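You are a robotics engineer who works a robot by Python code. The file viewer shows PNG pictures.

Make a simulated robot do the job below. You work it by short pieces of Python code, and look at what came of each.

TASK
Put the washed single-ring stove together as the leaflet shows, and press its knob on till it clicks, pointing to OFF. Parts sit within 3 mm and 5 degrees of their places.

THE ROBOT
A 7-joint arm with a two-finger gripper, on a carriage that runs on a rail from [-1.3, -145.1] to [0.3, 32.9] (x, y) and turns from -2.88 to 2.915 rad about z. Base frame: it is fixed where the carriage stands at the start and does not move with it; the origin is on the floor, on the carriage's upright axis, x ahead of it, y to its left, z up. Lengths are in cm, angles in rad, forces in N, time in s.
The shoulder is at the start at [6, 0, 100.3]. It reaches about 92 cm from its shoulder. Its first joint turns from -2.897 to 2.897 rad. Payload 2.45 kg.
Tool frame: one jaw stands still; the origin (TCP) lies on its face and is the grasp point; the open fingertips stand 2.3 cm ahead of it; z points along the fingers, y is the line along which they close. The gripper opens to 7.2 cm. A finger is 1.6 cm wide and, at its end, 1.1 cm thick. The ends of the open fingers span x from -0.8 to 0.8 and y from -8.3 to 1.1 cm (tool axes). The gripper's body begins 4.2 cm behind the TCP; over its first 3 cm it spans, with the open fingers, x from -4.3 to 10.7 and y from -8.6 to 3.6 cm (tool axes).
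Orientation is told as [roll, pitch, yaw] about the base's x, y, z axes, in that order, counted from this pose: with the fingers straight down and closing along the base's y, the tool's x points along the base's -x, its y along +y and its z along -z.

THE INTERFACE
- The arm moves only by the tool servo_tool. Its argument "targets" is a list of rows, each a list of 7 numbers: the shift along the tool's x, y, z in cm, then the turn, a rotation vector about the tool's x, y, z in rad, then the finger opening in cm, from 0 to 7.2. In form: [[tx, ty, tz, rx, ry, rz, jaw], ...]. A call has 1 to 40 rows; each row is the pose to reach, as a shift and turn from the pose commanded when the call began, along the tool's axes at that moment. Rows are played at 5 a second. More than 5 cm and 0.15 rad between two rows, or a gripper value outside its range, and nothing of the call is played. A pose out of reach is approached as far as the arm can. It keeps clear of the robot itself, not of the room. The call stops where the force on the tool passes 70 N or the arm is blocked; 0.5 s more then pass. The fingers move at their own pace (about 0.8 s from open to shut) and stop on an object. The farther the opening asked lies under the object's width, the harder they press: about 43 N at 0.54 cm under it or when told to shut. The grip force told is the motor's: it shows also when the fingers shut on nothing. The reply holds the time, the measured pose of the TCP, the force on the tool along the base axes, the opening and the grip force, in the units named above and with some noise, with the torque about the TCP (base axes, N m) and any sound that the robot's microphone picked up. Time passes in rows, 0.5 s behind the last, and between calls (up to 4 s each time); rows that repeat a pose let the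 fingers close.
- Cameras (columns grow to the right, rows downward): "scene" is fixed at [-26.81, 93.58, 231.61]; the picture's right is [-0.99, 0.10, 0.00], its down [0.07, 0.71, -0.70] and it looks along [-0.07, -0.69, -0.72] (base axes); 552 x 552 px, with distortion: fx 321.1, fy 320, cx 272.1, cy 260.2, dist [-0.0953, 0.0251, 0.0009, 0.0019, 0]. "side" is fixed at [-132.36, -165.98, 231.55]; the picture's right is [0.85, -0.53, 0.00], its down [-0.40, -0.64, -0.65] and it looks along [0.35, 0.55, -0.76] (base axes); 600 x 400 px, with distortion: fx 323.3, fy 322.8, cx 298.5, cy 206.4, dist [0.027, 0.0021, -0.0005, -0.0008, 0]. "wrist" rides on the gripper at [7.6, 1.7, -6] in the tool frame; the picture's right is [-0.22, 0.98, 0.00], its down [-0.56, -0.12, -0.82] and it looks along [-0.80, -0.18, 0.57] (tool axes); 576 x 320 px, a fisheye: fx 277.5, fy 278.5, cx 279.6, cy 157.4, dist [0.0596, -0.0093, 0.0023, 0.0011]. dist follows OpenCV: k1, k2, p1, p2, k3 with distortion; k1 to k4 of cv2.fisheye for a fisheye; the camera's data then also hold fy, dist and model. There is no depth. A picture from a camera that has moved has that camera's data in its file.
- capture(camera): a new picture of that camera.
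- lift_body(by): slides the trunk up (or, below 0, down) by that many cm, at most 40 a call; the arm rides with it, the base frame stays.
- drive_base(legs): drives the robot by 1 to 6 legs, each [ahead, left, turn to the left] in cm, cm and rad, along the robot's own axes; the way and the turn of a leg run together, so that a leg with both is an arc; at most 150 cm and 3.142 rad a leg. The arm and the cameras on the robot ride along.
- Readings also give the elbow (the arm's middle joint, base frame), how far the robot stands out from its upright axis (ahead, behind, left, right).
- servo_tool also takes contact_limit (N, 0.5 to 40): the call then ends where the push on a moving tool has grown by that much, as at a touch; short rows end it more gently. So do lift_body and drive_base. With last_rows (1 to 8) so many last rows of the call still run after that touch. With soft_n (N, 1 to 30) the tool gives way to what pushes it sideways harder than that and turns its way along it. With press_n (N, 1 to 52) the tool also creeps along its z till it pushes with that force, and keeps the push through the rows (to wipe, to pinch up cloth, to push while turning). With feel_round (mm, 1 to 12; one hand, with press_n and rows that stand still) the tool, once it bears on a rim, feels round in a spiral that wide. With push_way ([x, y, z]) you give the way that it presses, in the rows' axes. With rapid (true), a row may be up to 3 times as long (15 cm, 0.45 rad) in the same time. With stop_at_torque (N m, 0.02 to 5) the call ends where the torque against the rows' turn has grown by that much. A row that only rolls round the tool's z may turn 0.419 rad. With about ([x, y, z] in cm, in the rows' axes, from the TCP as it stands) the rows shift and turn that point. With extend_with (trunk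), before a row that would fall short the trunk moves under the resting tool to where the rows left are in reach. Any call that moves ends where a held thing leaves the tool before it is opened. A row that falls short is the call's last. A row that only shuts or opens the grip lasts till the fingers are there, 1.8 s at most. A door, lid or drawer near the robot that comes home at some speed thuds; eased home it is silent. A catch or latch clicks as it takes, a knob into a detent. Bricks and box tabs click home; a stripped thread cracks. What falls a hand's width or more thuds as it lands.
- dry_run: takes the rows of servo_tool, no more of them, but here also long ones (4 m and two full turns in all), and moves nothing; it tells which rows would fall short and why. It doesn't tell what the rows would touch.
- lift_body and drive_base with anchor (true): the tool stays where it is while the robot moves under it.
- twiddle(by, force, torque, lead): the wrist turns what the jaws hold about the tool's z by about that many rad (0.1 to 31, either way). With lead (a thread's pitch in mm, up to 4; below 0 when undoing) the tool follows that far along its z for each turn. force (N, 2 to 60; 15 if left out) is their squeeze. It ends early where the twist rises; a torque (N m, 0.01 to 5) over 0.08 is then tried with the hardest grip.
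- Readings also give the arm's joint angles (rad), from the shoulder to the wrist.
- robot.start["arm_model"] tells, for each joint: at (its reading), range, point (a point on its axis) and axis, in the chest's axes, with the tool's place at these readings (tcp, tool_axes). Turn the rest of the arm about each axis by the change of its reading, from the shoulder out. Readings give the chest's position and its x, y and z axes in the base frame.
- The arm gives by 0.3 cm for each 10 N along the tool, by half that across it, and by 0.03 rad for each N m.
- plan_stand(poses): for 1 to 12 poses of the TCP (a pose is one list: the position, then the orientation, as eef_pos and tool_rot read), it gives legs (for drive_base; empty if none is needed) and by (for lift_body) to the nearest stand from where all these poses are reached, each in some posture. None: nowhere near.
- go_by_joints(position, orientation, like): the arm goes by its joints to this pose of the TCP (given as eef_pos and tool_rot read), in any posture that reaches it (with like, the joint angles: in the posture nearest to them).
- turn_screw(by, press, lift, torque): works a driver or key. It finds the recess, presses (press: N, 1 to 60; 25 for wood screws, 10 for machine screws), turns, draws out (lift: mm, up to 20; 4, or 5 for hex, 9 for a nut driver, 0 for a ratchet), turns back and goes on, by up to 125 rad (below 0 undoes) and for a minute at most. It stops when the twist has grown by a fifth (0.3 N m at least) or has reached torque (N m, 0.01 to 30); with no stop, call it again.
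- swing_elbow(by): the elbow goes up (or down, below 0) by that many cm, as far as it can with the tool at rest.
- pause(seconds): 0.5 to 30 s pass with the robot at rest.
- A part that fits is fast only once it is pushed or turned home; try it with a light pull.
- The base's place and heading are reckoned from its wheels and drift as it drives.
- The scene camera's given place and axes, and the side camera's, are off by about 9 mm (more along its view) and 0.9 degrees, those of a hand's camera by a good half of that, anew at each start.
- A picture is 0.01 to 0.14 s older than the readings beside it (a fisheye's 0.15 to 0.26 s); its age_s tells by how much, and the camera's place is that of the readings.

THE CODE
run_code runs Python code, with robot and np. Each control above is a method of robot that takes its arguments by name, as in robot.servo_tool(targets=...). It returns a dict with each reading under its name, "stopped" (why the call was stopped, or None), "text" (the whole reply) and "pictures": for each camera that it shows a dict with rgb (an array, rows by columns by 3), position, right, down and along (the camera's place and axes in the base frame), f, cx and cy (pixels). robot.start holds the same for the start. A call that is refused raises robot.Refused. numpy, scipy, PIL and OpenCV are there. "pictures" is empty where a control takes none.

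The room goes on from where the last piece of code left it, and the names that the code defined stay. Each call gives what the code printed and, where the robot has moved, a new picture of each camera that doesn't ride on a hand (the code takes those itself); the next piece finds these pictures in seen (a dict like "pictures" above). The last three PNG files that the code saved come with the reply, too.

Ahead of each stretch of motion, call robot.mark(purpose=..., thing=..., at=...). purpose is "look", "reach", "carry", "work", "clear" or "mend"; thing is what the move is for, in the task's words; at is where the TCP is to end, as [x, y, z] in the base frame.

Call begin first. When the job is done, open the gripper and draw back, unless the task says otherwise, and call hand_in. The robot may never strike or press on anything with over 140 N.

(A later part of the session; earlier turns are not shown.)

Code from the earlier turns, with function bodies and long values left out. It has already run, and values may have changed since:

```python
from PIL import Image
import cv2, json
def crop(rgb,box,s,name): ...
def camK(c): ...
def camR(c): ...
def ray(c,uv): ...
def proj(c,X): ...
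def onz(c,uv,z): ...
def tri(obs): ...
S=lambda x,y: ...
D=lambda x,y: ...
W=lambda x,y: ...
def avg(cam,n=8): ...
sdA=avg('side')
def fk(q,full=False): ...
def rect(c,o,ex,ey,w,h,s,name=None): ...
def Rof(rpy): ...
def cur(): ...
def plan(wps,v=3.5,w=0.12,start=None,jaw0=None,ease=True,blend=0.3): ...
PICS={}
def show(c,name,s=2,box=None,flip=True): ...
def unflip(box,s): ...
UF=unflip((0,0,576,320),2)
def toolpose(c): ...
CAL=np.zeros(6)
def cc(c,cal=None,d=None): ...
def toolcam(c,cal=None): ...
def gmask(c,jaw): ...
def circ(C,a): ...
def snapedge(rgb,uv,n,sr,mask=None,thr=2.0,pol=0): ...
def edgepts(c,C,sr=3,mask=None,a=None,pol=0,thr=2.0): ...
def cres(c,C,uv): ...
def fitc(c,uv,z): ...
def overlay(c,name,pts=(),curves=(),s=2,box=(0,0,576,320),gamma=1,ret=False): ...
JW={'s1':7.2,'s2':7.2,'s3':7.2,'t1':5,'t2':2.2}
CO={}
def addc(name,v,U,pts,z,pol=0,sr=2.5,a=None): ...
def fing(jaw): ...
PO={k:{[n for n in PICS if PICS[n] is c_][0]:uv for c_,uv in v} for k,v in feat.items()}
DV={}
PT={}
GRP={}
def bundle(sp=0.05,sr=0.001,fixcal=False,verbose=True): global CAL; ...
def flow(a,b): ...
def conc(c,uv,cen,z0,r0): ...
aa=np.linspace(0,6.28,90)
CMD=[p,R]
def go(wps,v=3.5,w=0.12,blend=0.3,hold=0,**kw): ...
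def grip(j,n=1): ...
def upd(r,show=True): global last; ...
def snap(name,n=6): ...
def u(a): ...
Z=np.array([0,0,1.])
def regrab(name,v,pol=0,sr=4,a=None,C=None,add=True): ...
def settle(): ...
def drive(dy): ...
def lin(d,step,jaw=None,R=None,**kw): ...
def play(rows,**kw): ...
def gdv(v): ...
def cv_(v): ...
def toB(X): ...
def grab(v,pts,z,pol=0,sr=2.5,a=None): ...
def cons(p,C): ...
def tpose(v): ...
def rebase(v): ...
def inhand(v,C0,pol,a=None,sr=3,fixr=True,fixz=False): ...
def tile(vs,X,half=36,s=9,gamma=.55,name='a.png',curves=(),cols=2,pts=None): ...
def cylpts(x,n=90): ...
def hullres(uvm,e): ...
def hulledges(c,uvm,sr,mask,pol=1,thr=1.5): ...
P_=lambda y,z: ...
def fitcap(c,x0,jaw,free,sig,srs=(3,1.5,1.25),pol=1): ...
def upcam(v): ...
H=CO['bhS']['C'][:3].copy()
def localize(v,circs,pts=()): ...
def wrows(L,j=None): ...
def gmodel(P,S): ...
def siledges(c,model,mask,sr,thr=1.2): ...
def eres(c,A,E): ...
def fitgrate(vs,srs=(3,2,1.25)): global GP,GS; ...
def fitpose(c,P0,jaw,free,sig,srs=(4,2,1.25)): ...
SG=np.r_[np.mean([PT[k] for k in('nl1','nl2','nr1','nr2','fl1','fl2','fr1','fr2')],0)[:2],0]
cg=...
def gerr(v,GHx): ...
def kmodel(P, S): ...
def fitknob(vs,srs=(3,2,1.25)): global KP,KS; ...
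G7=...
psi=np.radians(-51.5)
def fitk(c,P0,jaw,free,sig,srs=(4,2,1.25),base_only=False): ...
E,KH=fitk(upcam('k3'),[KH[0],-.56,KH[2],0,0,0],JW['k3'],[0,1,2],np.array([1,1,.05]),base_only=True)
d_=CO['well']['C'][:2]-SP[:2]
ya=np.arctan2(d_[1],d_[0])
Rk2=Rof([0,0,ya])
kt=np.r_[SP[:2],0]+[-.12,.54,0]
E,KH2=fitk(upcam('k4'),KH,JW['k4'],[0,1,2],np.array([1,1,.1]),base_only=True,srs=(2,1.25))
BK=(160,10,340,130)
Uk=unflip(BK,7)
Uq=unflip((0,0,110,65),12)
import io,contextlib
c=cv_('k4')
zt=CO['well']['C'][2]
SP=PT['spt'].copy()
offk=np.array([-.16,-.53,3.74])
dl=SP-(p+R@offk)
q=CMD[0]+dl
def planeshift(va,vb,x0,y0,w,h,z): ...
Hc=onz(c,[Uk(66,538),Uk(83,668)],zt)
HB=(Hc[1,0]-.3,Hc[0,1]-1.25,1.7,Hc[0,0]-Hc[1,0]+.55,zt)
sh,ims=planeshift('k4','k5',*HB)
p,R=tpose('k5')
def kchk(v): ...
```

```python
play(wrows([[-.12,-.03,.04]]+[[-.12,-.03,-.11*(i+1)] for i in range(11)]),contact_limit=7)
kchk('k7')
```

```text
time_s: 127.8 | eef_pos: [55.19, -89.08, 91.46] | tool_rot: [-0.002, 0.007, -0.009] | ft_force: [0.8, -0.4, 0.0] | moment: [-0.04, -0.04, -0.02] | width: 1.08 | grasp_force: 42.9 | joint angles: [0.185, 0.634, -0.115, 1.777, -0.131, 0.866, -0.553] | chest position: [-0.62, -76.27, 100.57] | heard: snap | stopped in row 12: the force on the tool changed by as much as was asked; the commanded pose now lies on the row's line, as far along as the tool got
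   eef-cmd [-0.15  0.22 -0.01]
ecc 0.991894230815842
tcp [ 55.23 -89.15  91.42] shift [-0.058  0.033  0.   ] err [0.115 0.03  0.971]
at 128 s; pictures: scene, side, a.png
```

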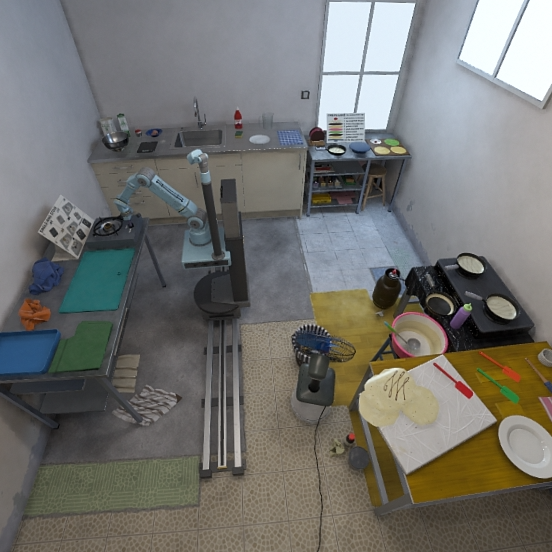

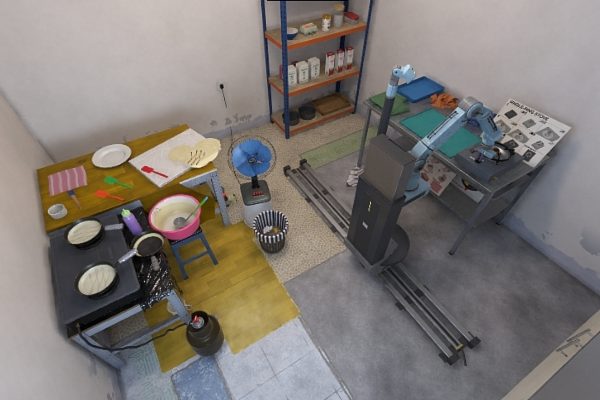

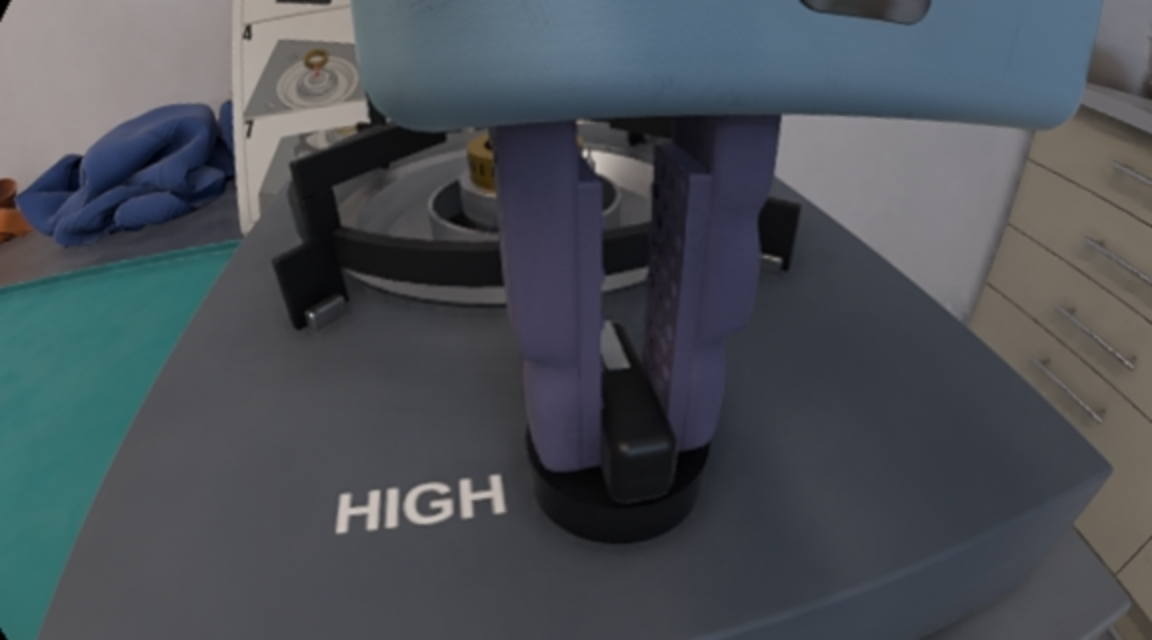

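```python
play(wrows([[0,0,-.15],[0,0,-.3],[0,0,-.45],[0,0,-.5],[0,0,-.5]]))
play(wrows([[0,0,.25],[0,0,.45],[0,0,.58],[0,0,.68],[0,0,.68],[0,0,.68]]))
kchk('k8')
```

```text
time_s: 128.9 | eef_pos: [55.19, -89.07, 91.46] | tool_rot: [-0.002, 0.004, -0.011] | ft_force: [0.7, 1.8, 9.8] | moment: [-0.05, 0.11, 0.03] | width: 1.08 | grasp_force: 42.7 | joint angles: [0.183, 0.634, -0.115, 1.775, -0.131, 0.866, -0.552] | chest position: [-0.66, -76.26, 100.59]
   eef-cmd [-0.15  0.23  0.49]
time_s: 130.2 | eef_pos: [55.2, -89.08, 91.46] | tool_rot: [0.0, 0.007, -0.01] | ft_force: [-0.1, 0.3, -8.0] | mean force: [0.07, -0.2, -8.12] | moment: [-0.02, -0.01, 0.0] | width: 1.08 | grasp_force: 43.0 | joint angles: [0.185, 0.632, -0.113, 1.777, -0.131, 0.867, -0.553] | chest position: [-0.59, -76.28, 100.56]
   eef-cmd [-0.14  0.22 -0.19]
ecc 0.9970058928581644
tcp [ 55.25 -89.12  91.44] shift [-0.013  0.077  0.   ] err [0.135 0.039 0.949]
at 130 s; pictures: scene, side, a.png
```

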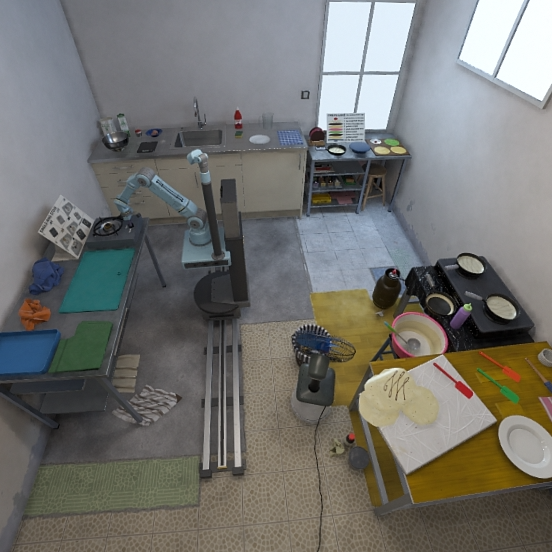

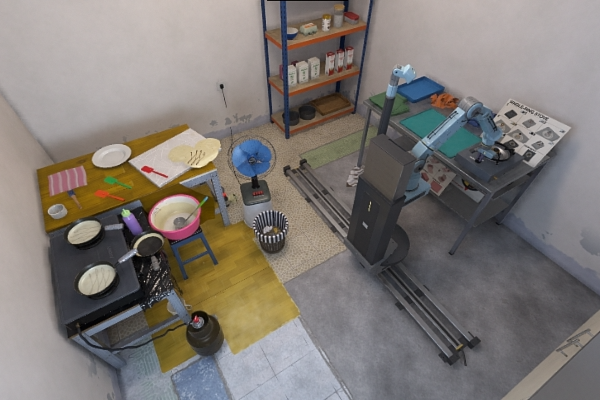

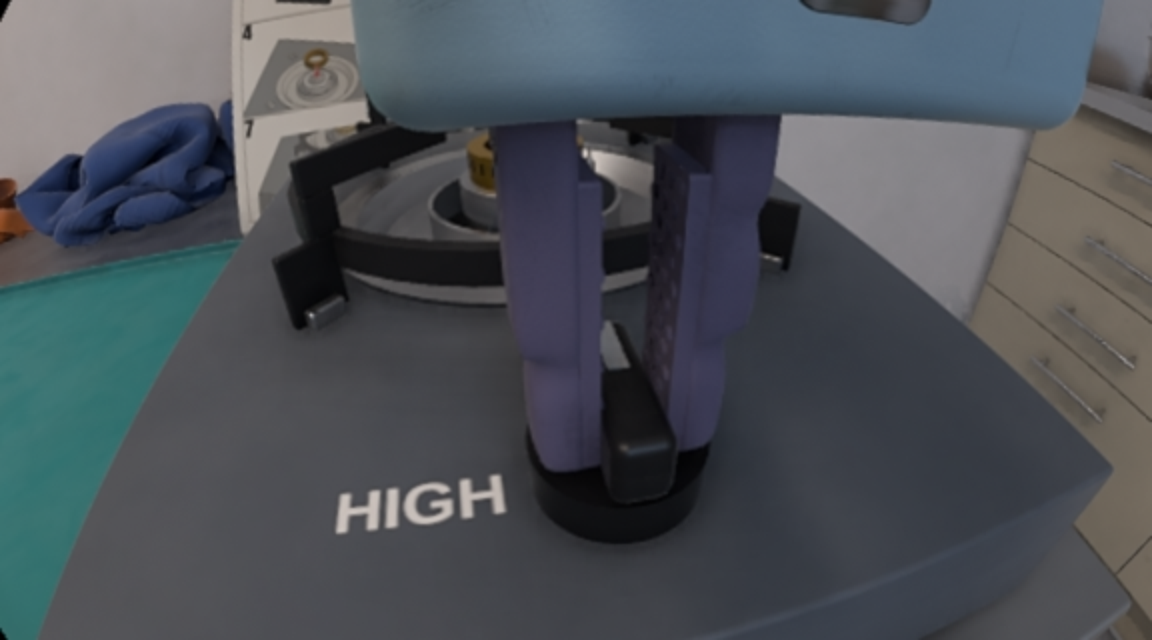

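```python
robot.mark(purpose='clear',thing='knob',at=[47,-80,104])
play([[0,0,.18,0,0,0,0],[0,.05,.18,0,0,0,2.4],[0,.35,.1,0,0,0,2.4],[0,.5,-.4,0,0,0,2.4]])
p=CMD[0].copy()
go([(p+Z*5,CMD[1],3.0),([47,-80,104],[0,0,0],7.2)],v=3,blend=.4)
settle(); snap('f1',16); GRP['f1']='B'; c=cv_('f1')
E,Gf=fitpose(c,G7,JW['f1'],[0,1,2,3,4,5],np.array([1,1,.5,.05,.05,.05]),srs=(3,2,1.25))
E,Kf=fitk(c,[SP[0],SP[1],87.65,0,0,ya],JW['f1'],[0,1,2,5],np.array([1,1,.2,.2]),srs=(2,1.25))
e,x=fitcap(c,[H[0],H[1],90.95,0,0,1.55,.8],JW['f1'],[0,1,2],np.array([.5,.5,.1]),srs=(1.5,1.25))
overlay(c,'a.png',s=6,box=(90,10,320,210),gamma=.65)
overlay(c,'b.png',curves=[circ(CO['trayS']['C'],aa),circ(CO['colS']['C'],aa[::2]),circ([H[0],H[1],90.13,2.5],aa[::3]),circ([H[0],H[1],90.95,1.55],aa[::4]),np.array([np.r_[SP[:2],90.4]+t*u(ya) for t in np.linspace(-1.7,1.7,7)]),np.array([PT[k] for k in('cFR','cNR','cFL','ign')])],s=6,box=(90,10,320,210),gamma=.65)
a=np.hstack([sdA['rgb'][70:200,370:580],avg('side')['rgb'][70:200,370:580]]); crop(a,(0,0,420,130),3.6,'c.png')
```

```text
time_s: 131.6 | eef_pos: [55.18, -88.6, 92.12] | tool_rot: [0.0, 0.007, -0.01] | ft_force: [1.1, 0.4, -0.8] | moment: [-0.02, -0.02, 0.0] | width: 2.36 | grasp_force: 0.1 | joint angles: [0.175, 0.621, -0.115, 1.775, -0.138, 0.881, -0.546] | chest position: [-0.63, -76.27, 100.58]
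   eef-cmd [-0.16  0.2   0.07]
time_s: 133.7 | eef_pos: [46.86, -79.81, 104.25] | tool_rot: [-0.003, 0.004, -0.007] | ft_force: [0.1, 0.8, 0.3] | moment: [-0.01, 0.01, 0.03] | width: 6.96 | grasp_force: 0.0 | joint angles: [0.0, 0.25, -0.115, 1.974, -0.262, 1.082, -0.403] | chest position: [-0.63, -76.27, 100.57]
   eef-cmd [-0.14  0.19  0.25]
time_s: 134.2 | eef_pos: [46.89, -79.83, 104.24] | tool_rot: [-0.003, 0.002, -0.006] | ft_force: [0.1, -0.3, 0.5] | mean force: [-0.38, -0.29, -0.08] | moment: [0.0, -0.03, 0.02] | width: 6.96 | grasp_force: 0.0 | joint angles: [0.0, 0.25, -0.115, 1.972, -0.262, 1.082, -0.407] | chest position: [-0.62, -76.27, 100.57]
grate [ 71.7  -89.67  87.55] [ 0.2   0.02 44.49] 128 0.14945137151618046
knob [ 55.371 -89.531  87.828] [ 0.    0.   -3.21] 56 0.09837388006719126
cap [ 70.811 -89.506  91.535   0.      0.      1.55    0.8  ] 57 0.2954874604362175
at 134 s; pictures: scene, side, a.png, b.png, c.png
```

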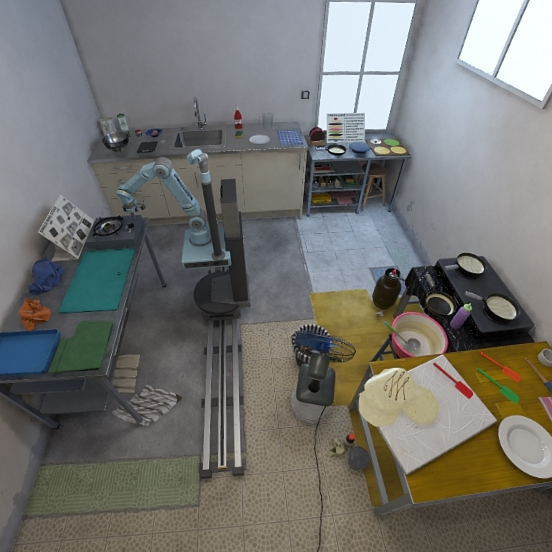

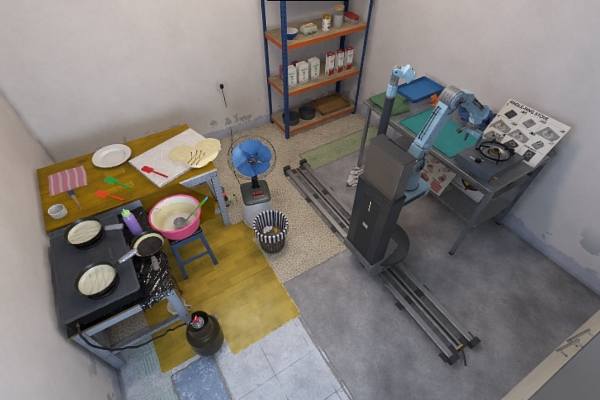

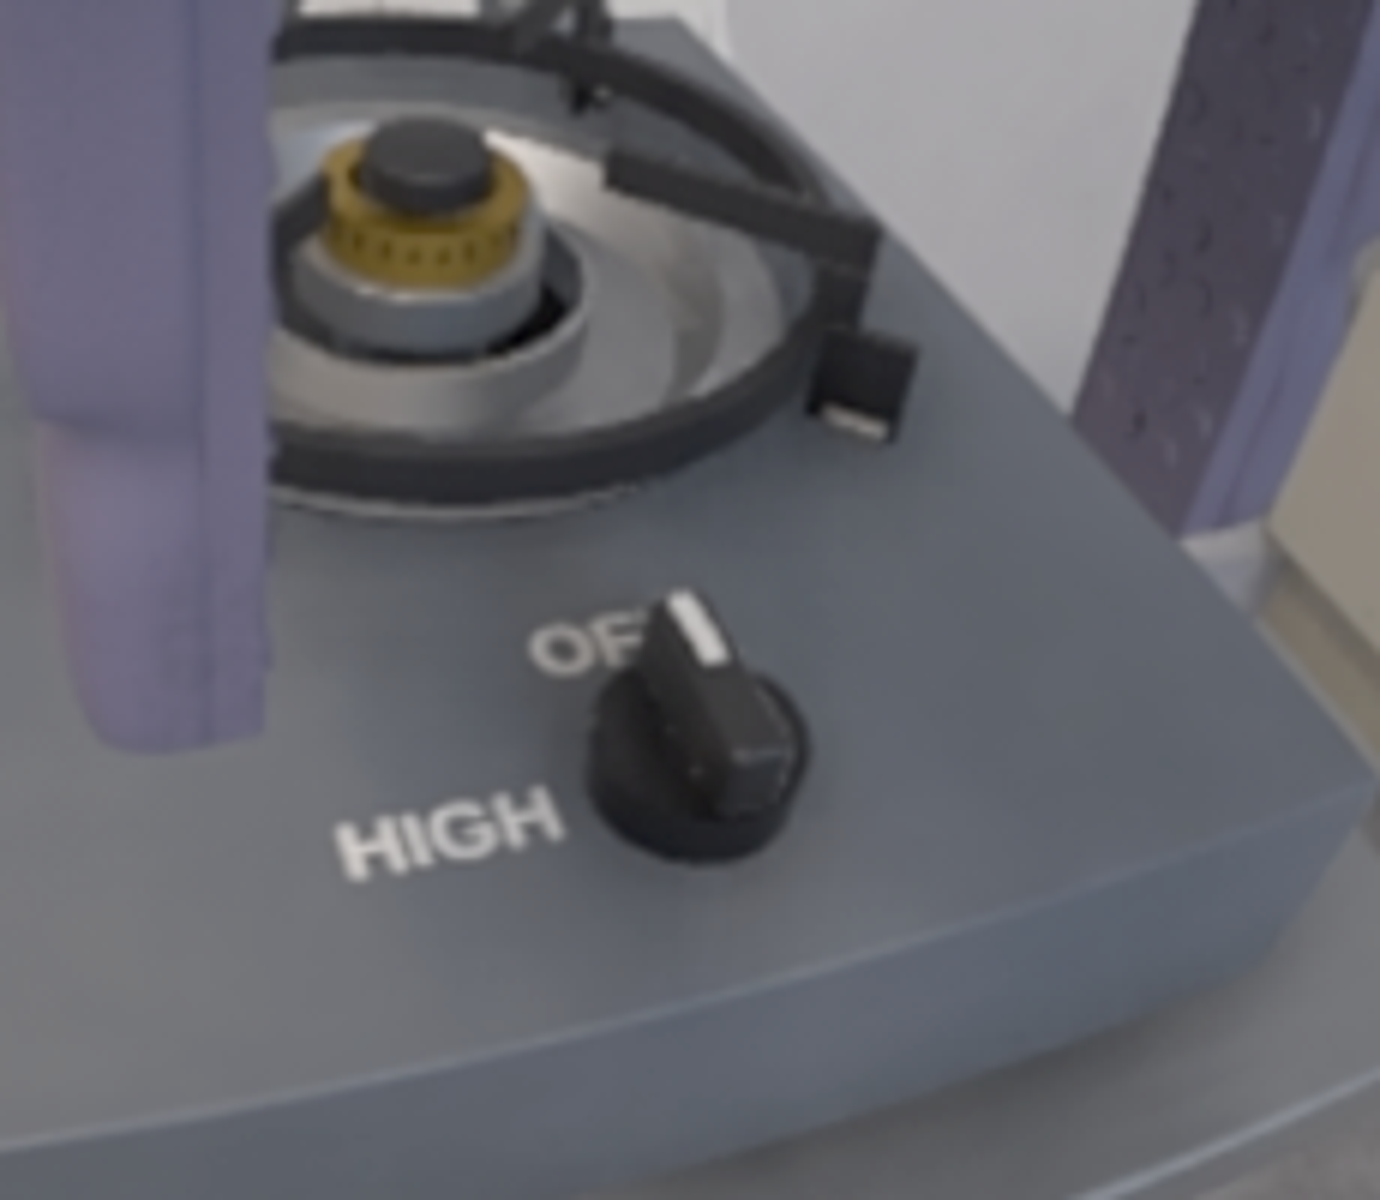

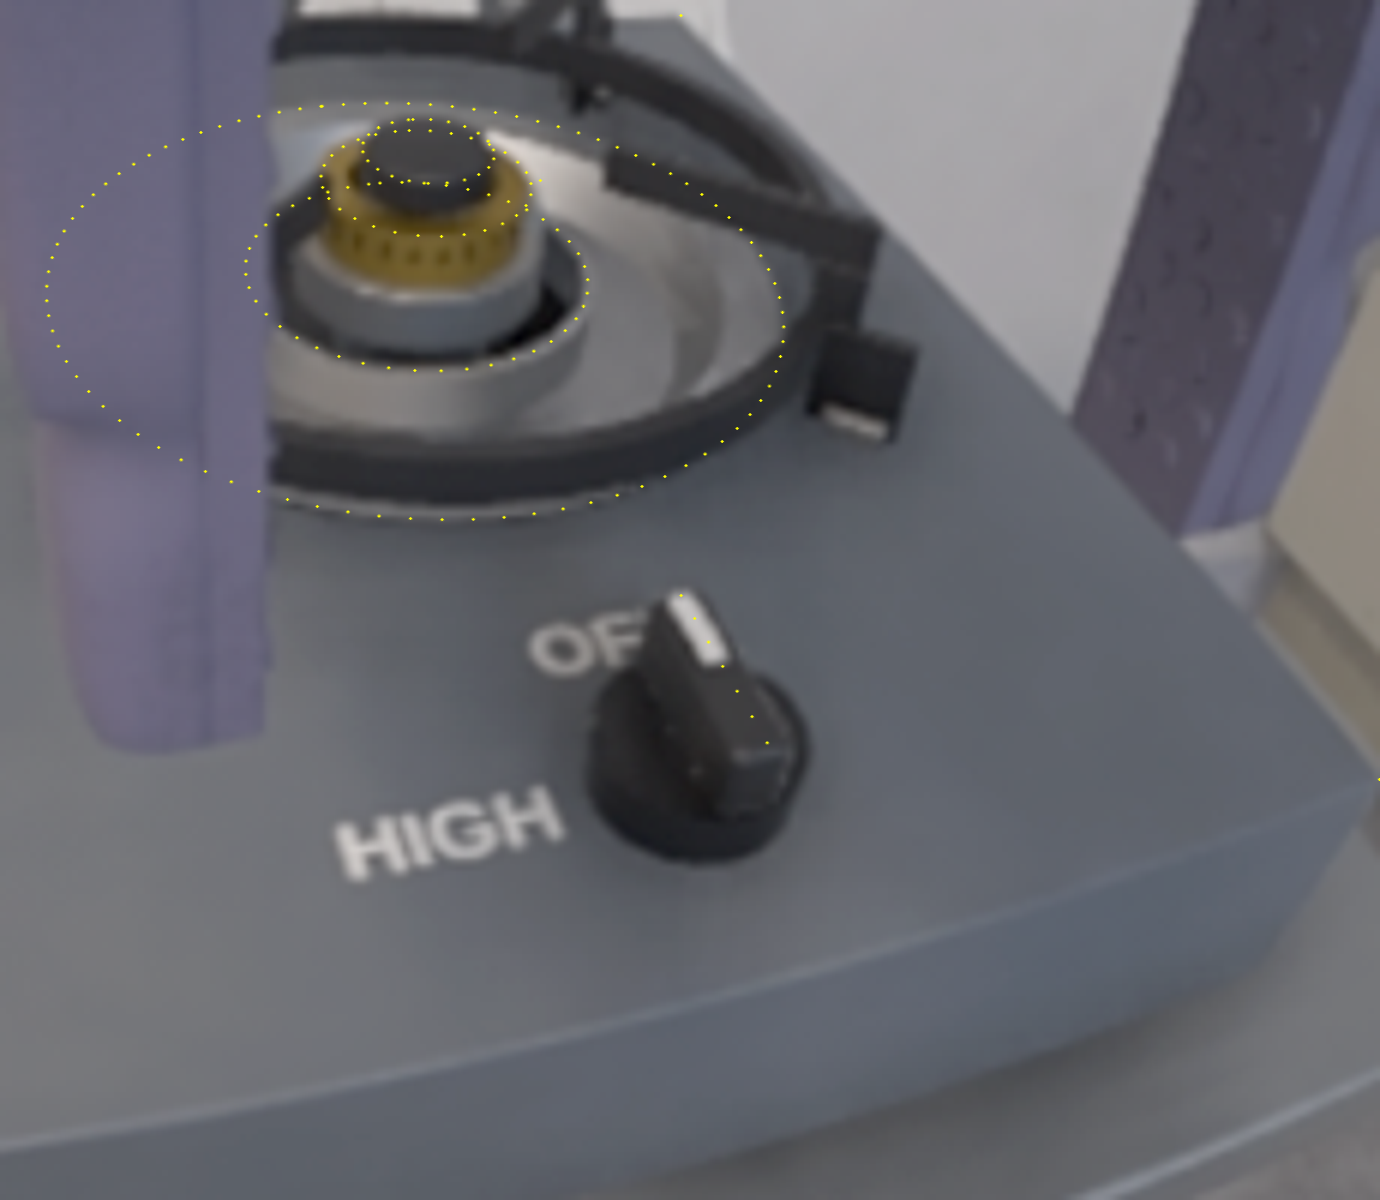

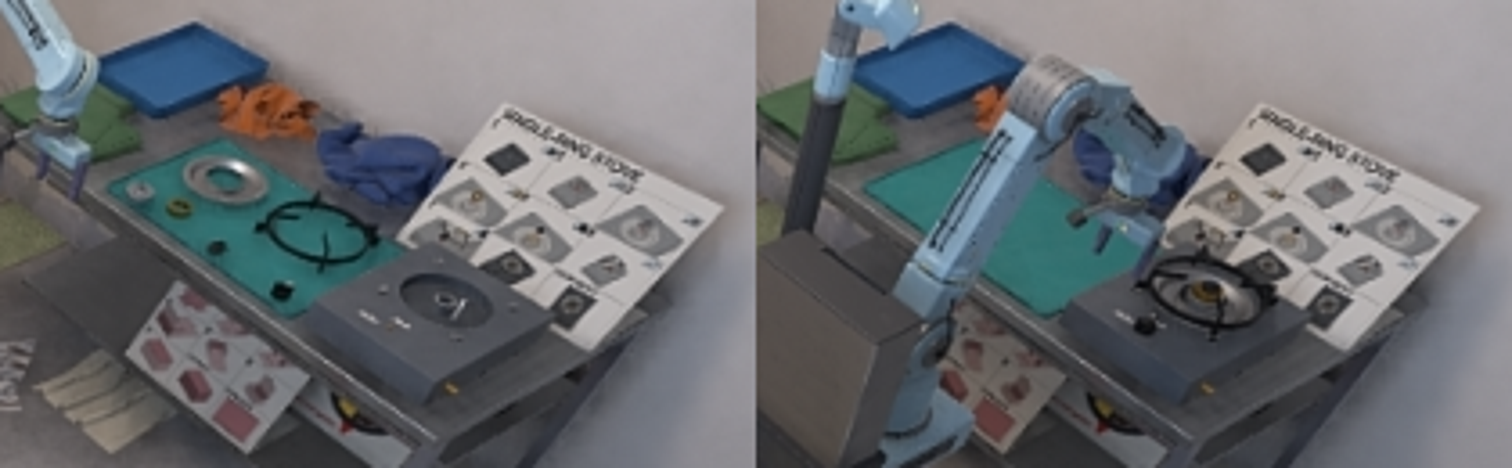

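```python
Uf=unflip((90,10,320,210),6); U7g=unflip((130,0,490,230),4)
print('cap top',tri([(cv_('f1'),Uf(426,149)),(cv_('g7'),U7g(564,213))]),'tower',H)
g=cv2.cvtColor(rect(cv_('f1'),[SP[0]+2.1,SP[1]+.55,90.42],[0,-1,0],[-1,0,0],1.0,2.4,50),cv2.COLOR_RGB2GRAY).astype(float)
w_=np.clip(g-g.max()*.5,0,None); rr=np.where(w_.sum(1)>.7*w_.sum(1).max())[0][6:-6]; cx_=(w_[rr]*np.arange(g.shape[1])).sum(1)/w_[rr].sum(1)
print('pointer deg',np.degrees(np.arctan(np.polyfit(rr,cx_,1)[0])),'OFF deg',np.degrees(ya))
print('tray off',(CO['trayS']['C']-CO['well']['C'])[:3].round(2),'burner off',(CO['bhS']['C']-CO['sock']['C'])[:2].round(2),'support off',(G7[:2]-SG[:2]).round(2))
```

```text
cap top (array([ 71.59, -89.73,  91.12]), [array([ 0. , -0.1]), array([0. , 0.1])]) tower [ 71.83563942 -89.87802922  90.1517083 ]
pointer deg 0.5909865554768476 OFF deg -0.4024193994126485
tray off [-0.11  0.1   0.25] burner off [ 0.05 -0.06] support off [-0.03  0.08]
at 134 s; pictures: none, as the robot has not moved
```

Request:
hand_in()

```text
Handed in.
```

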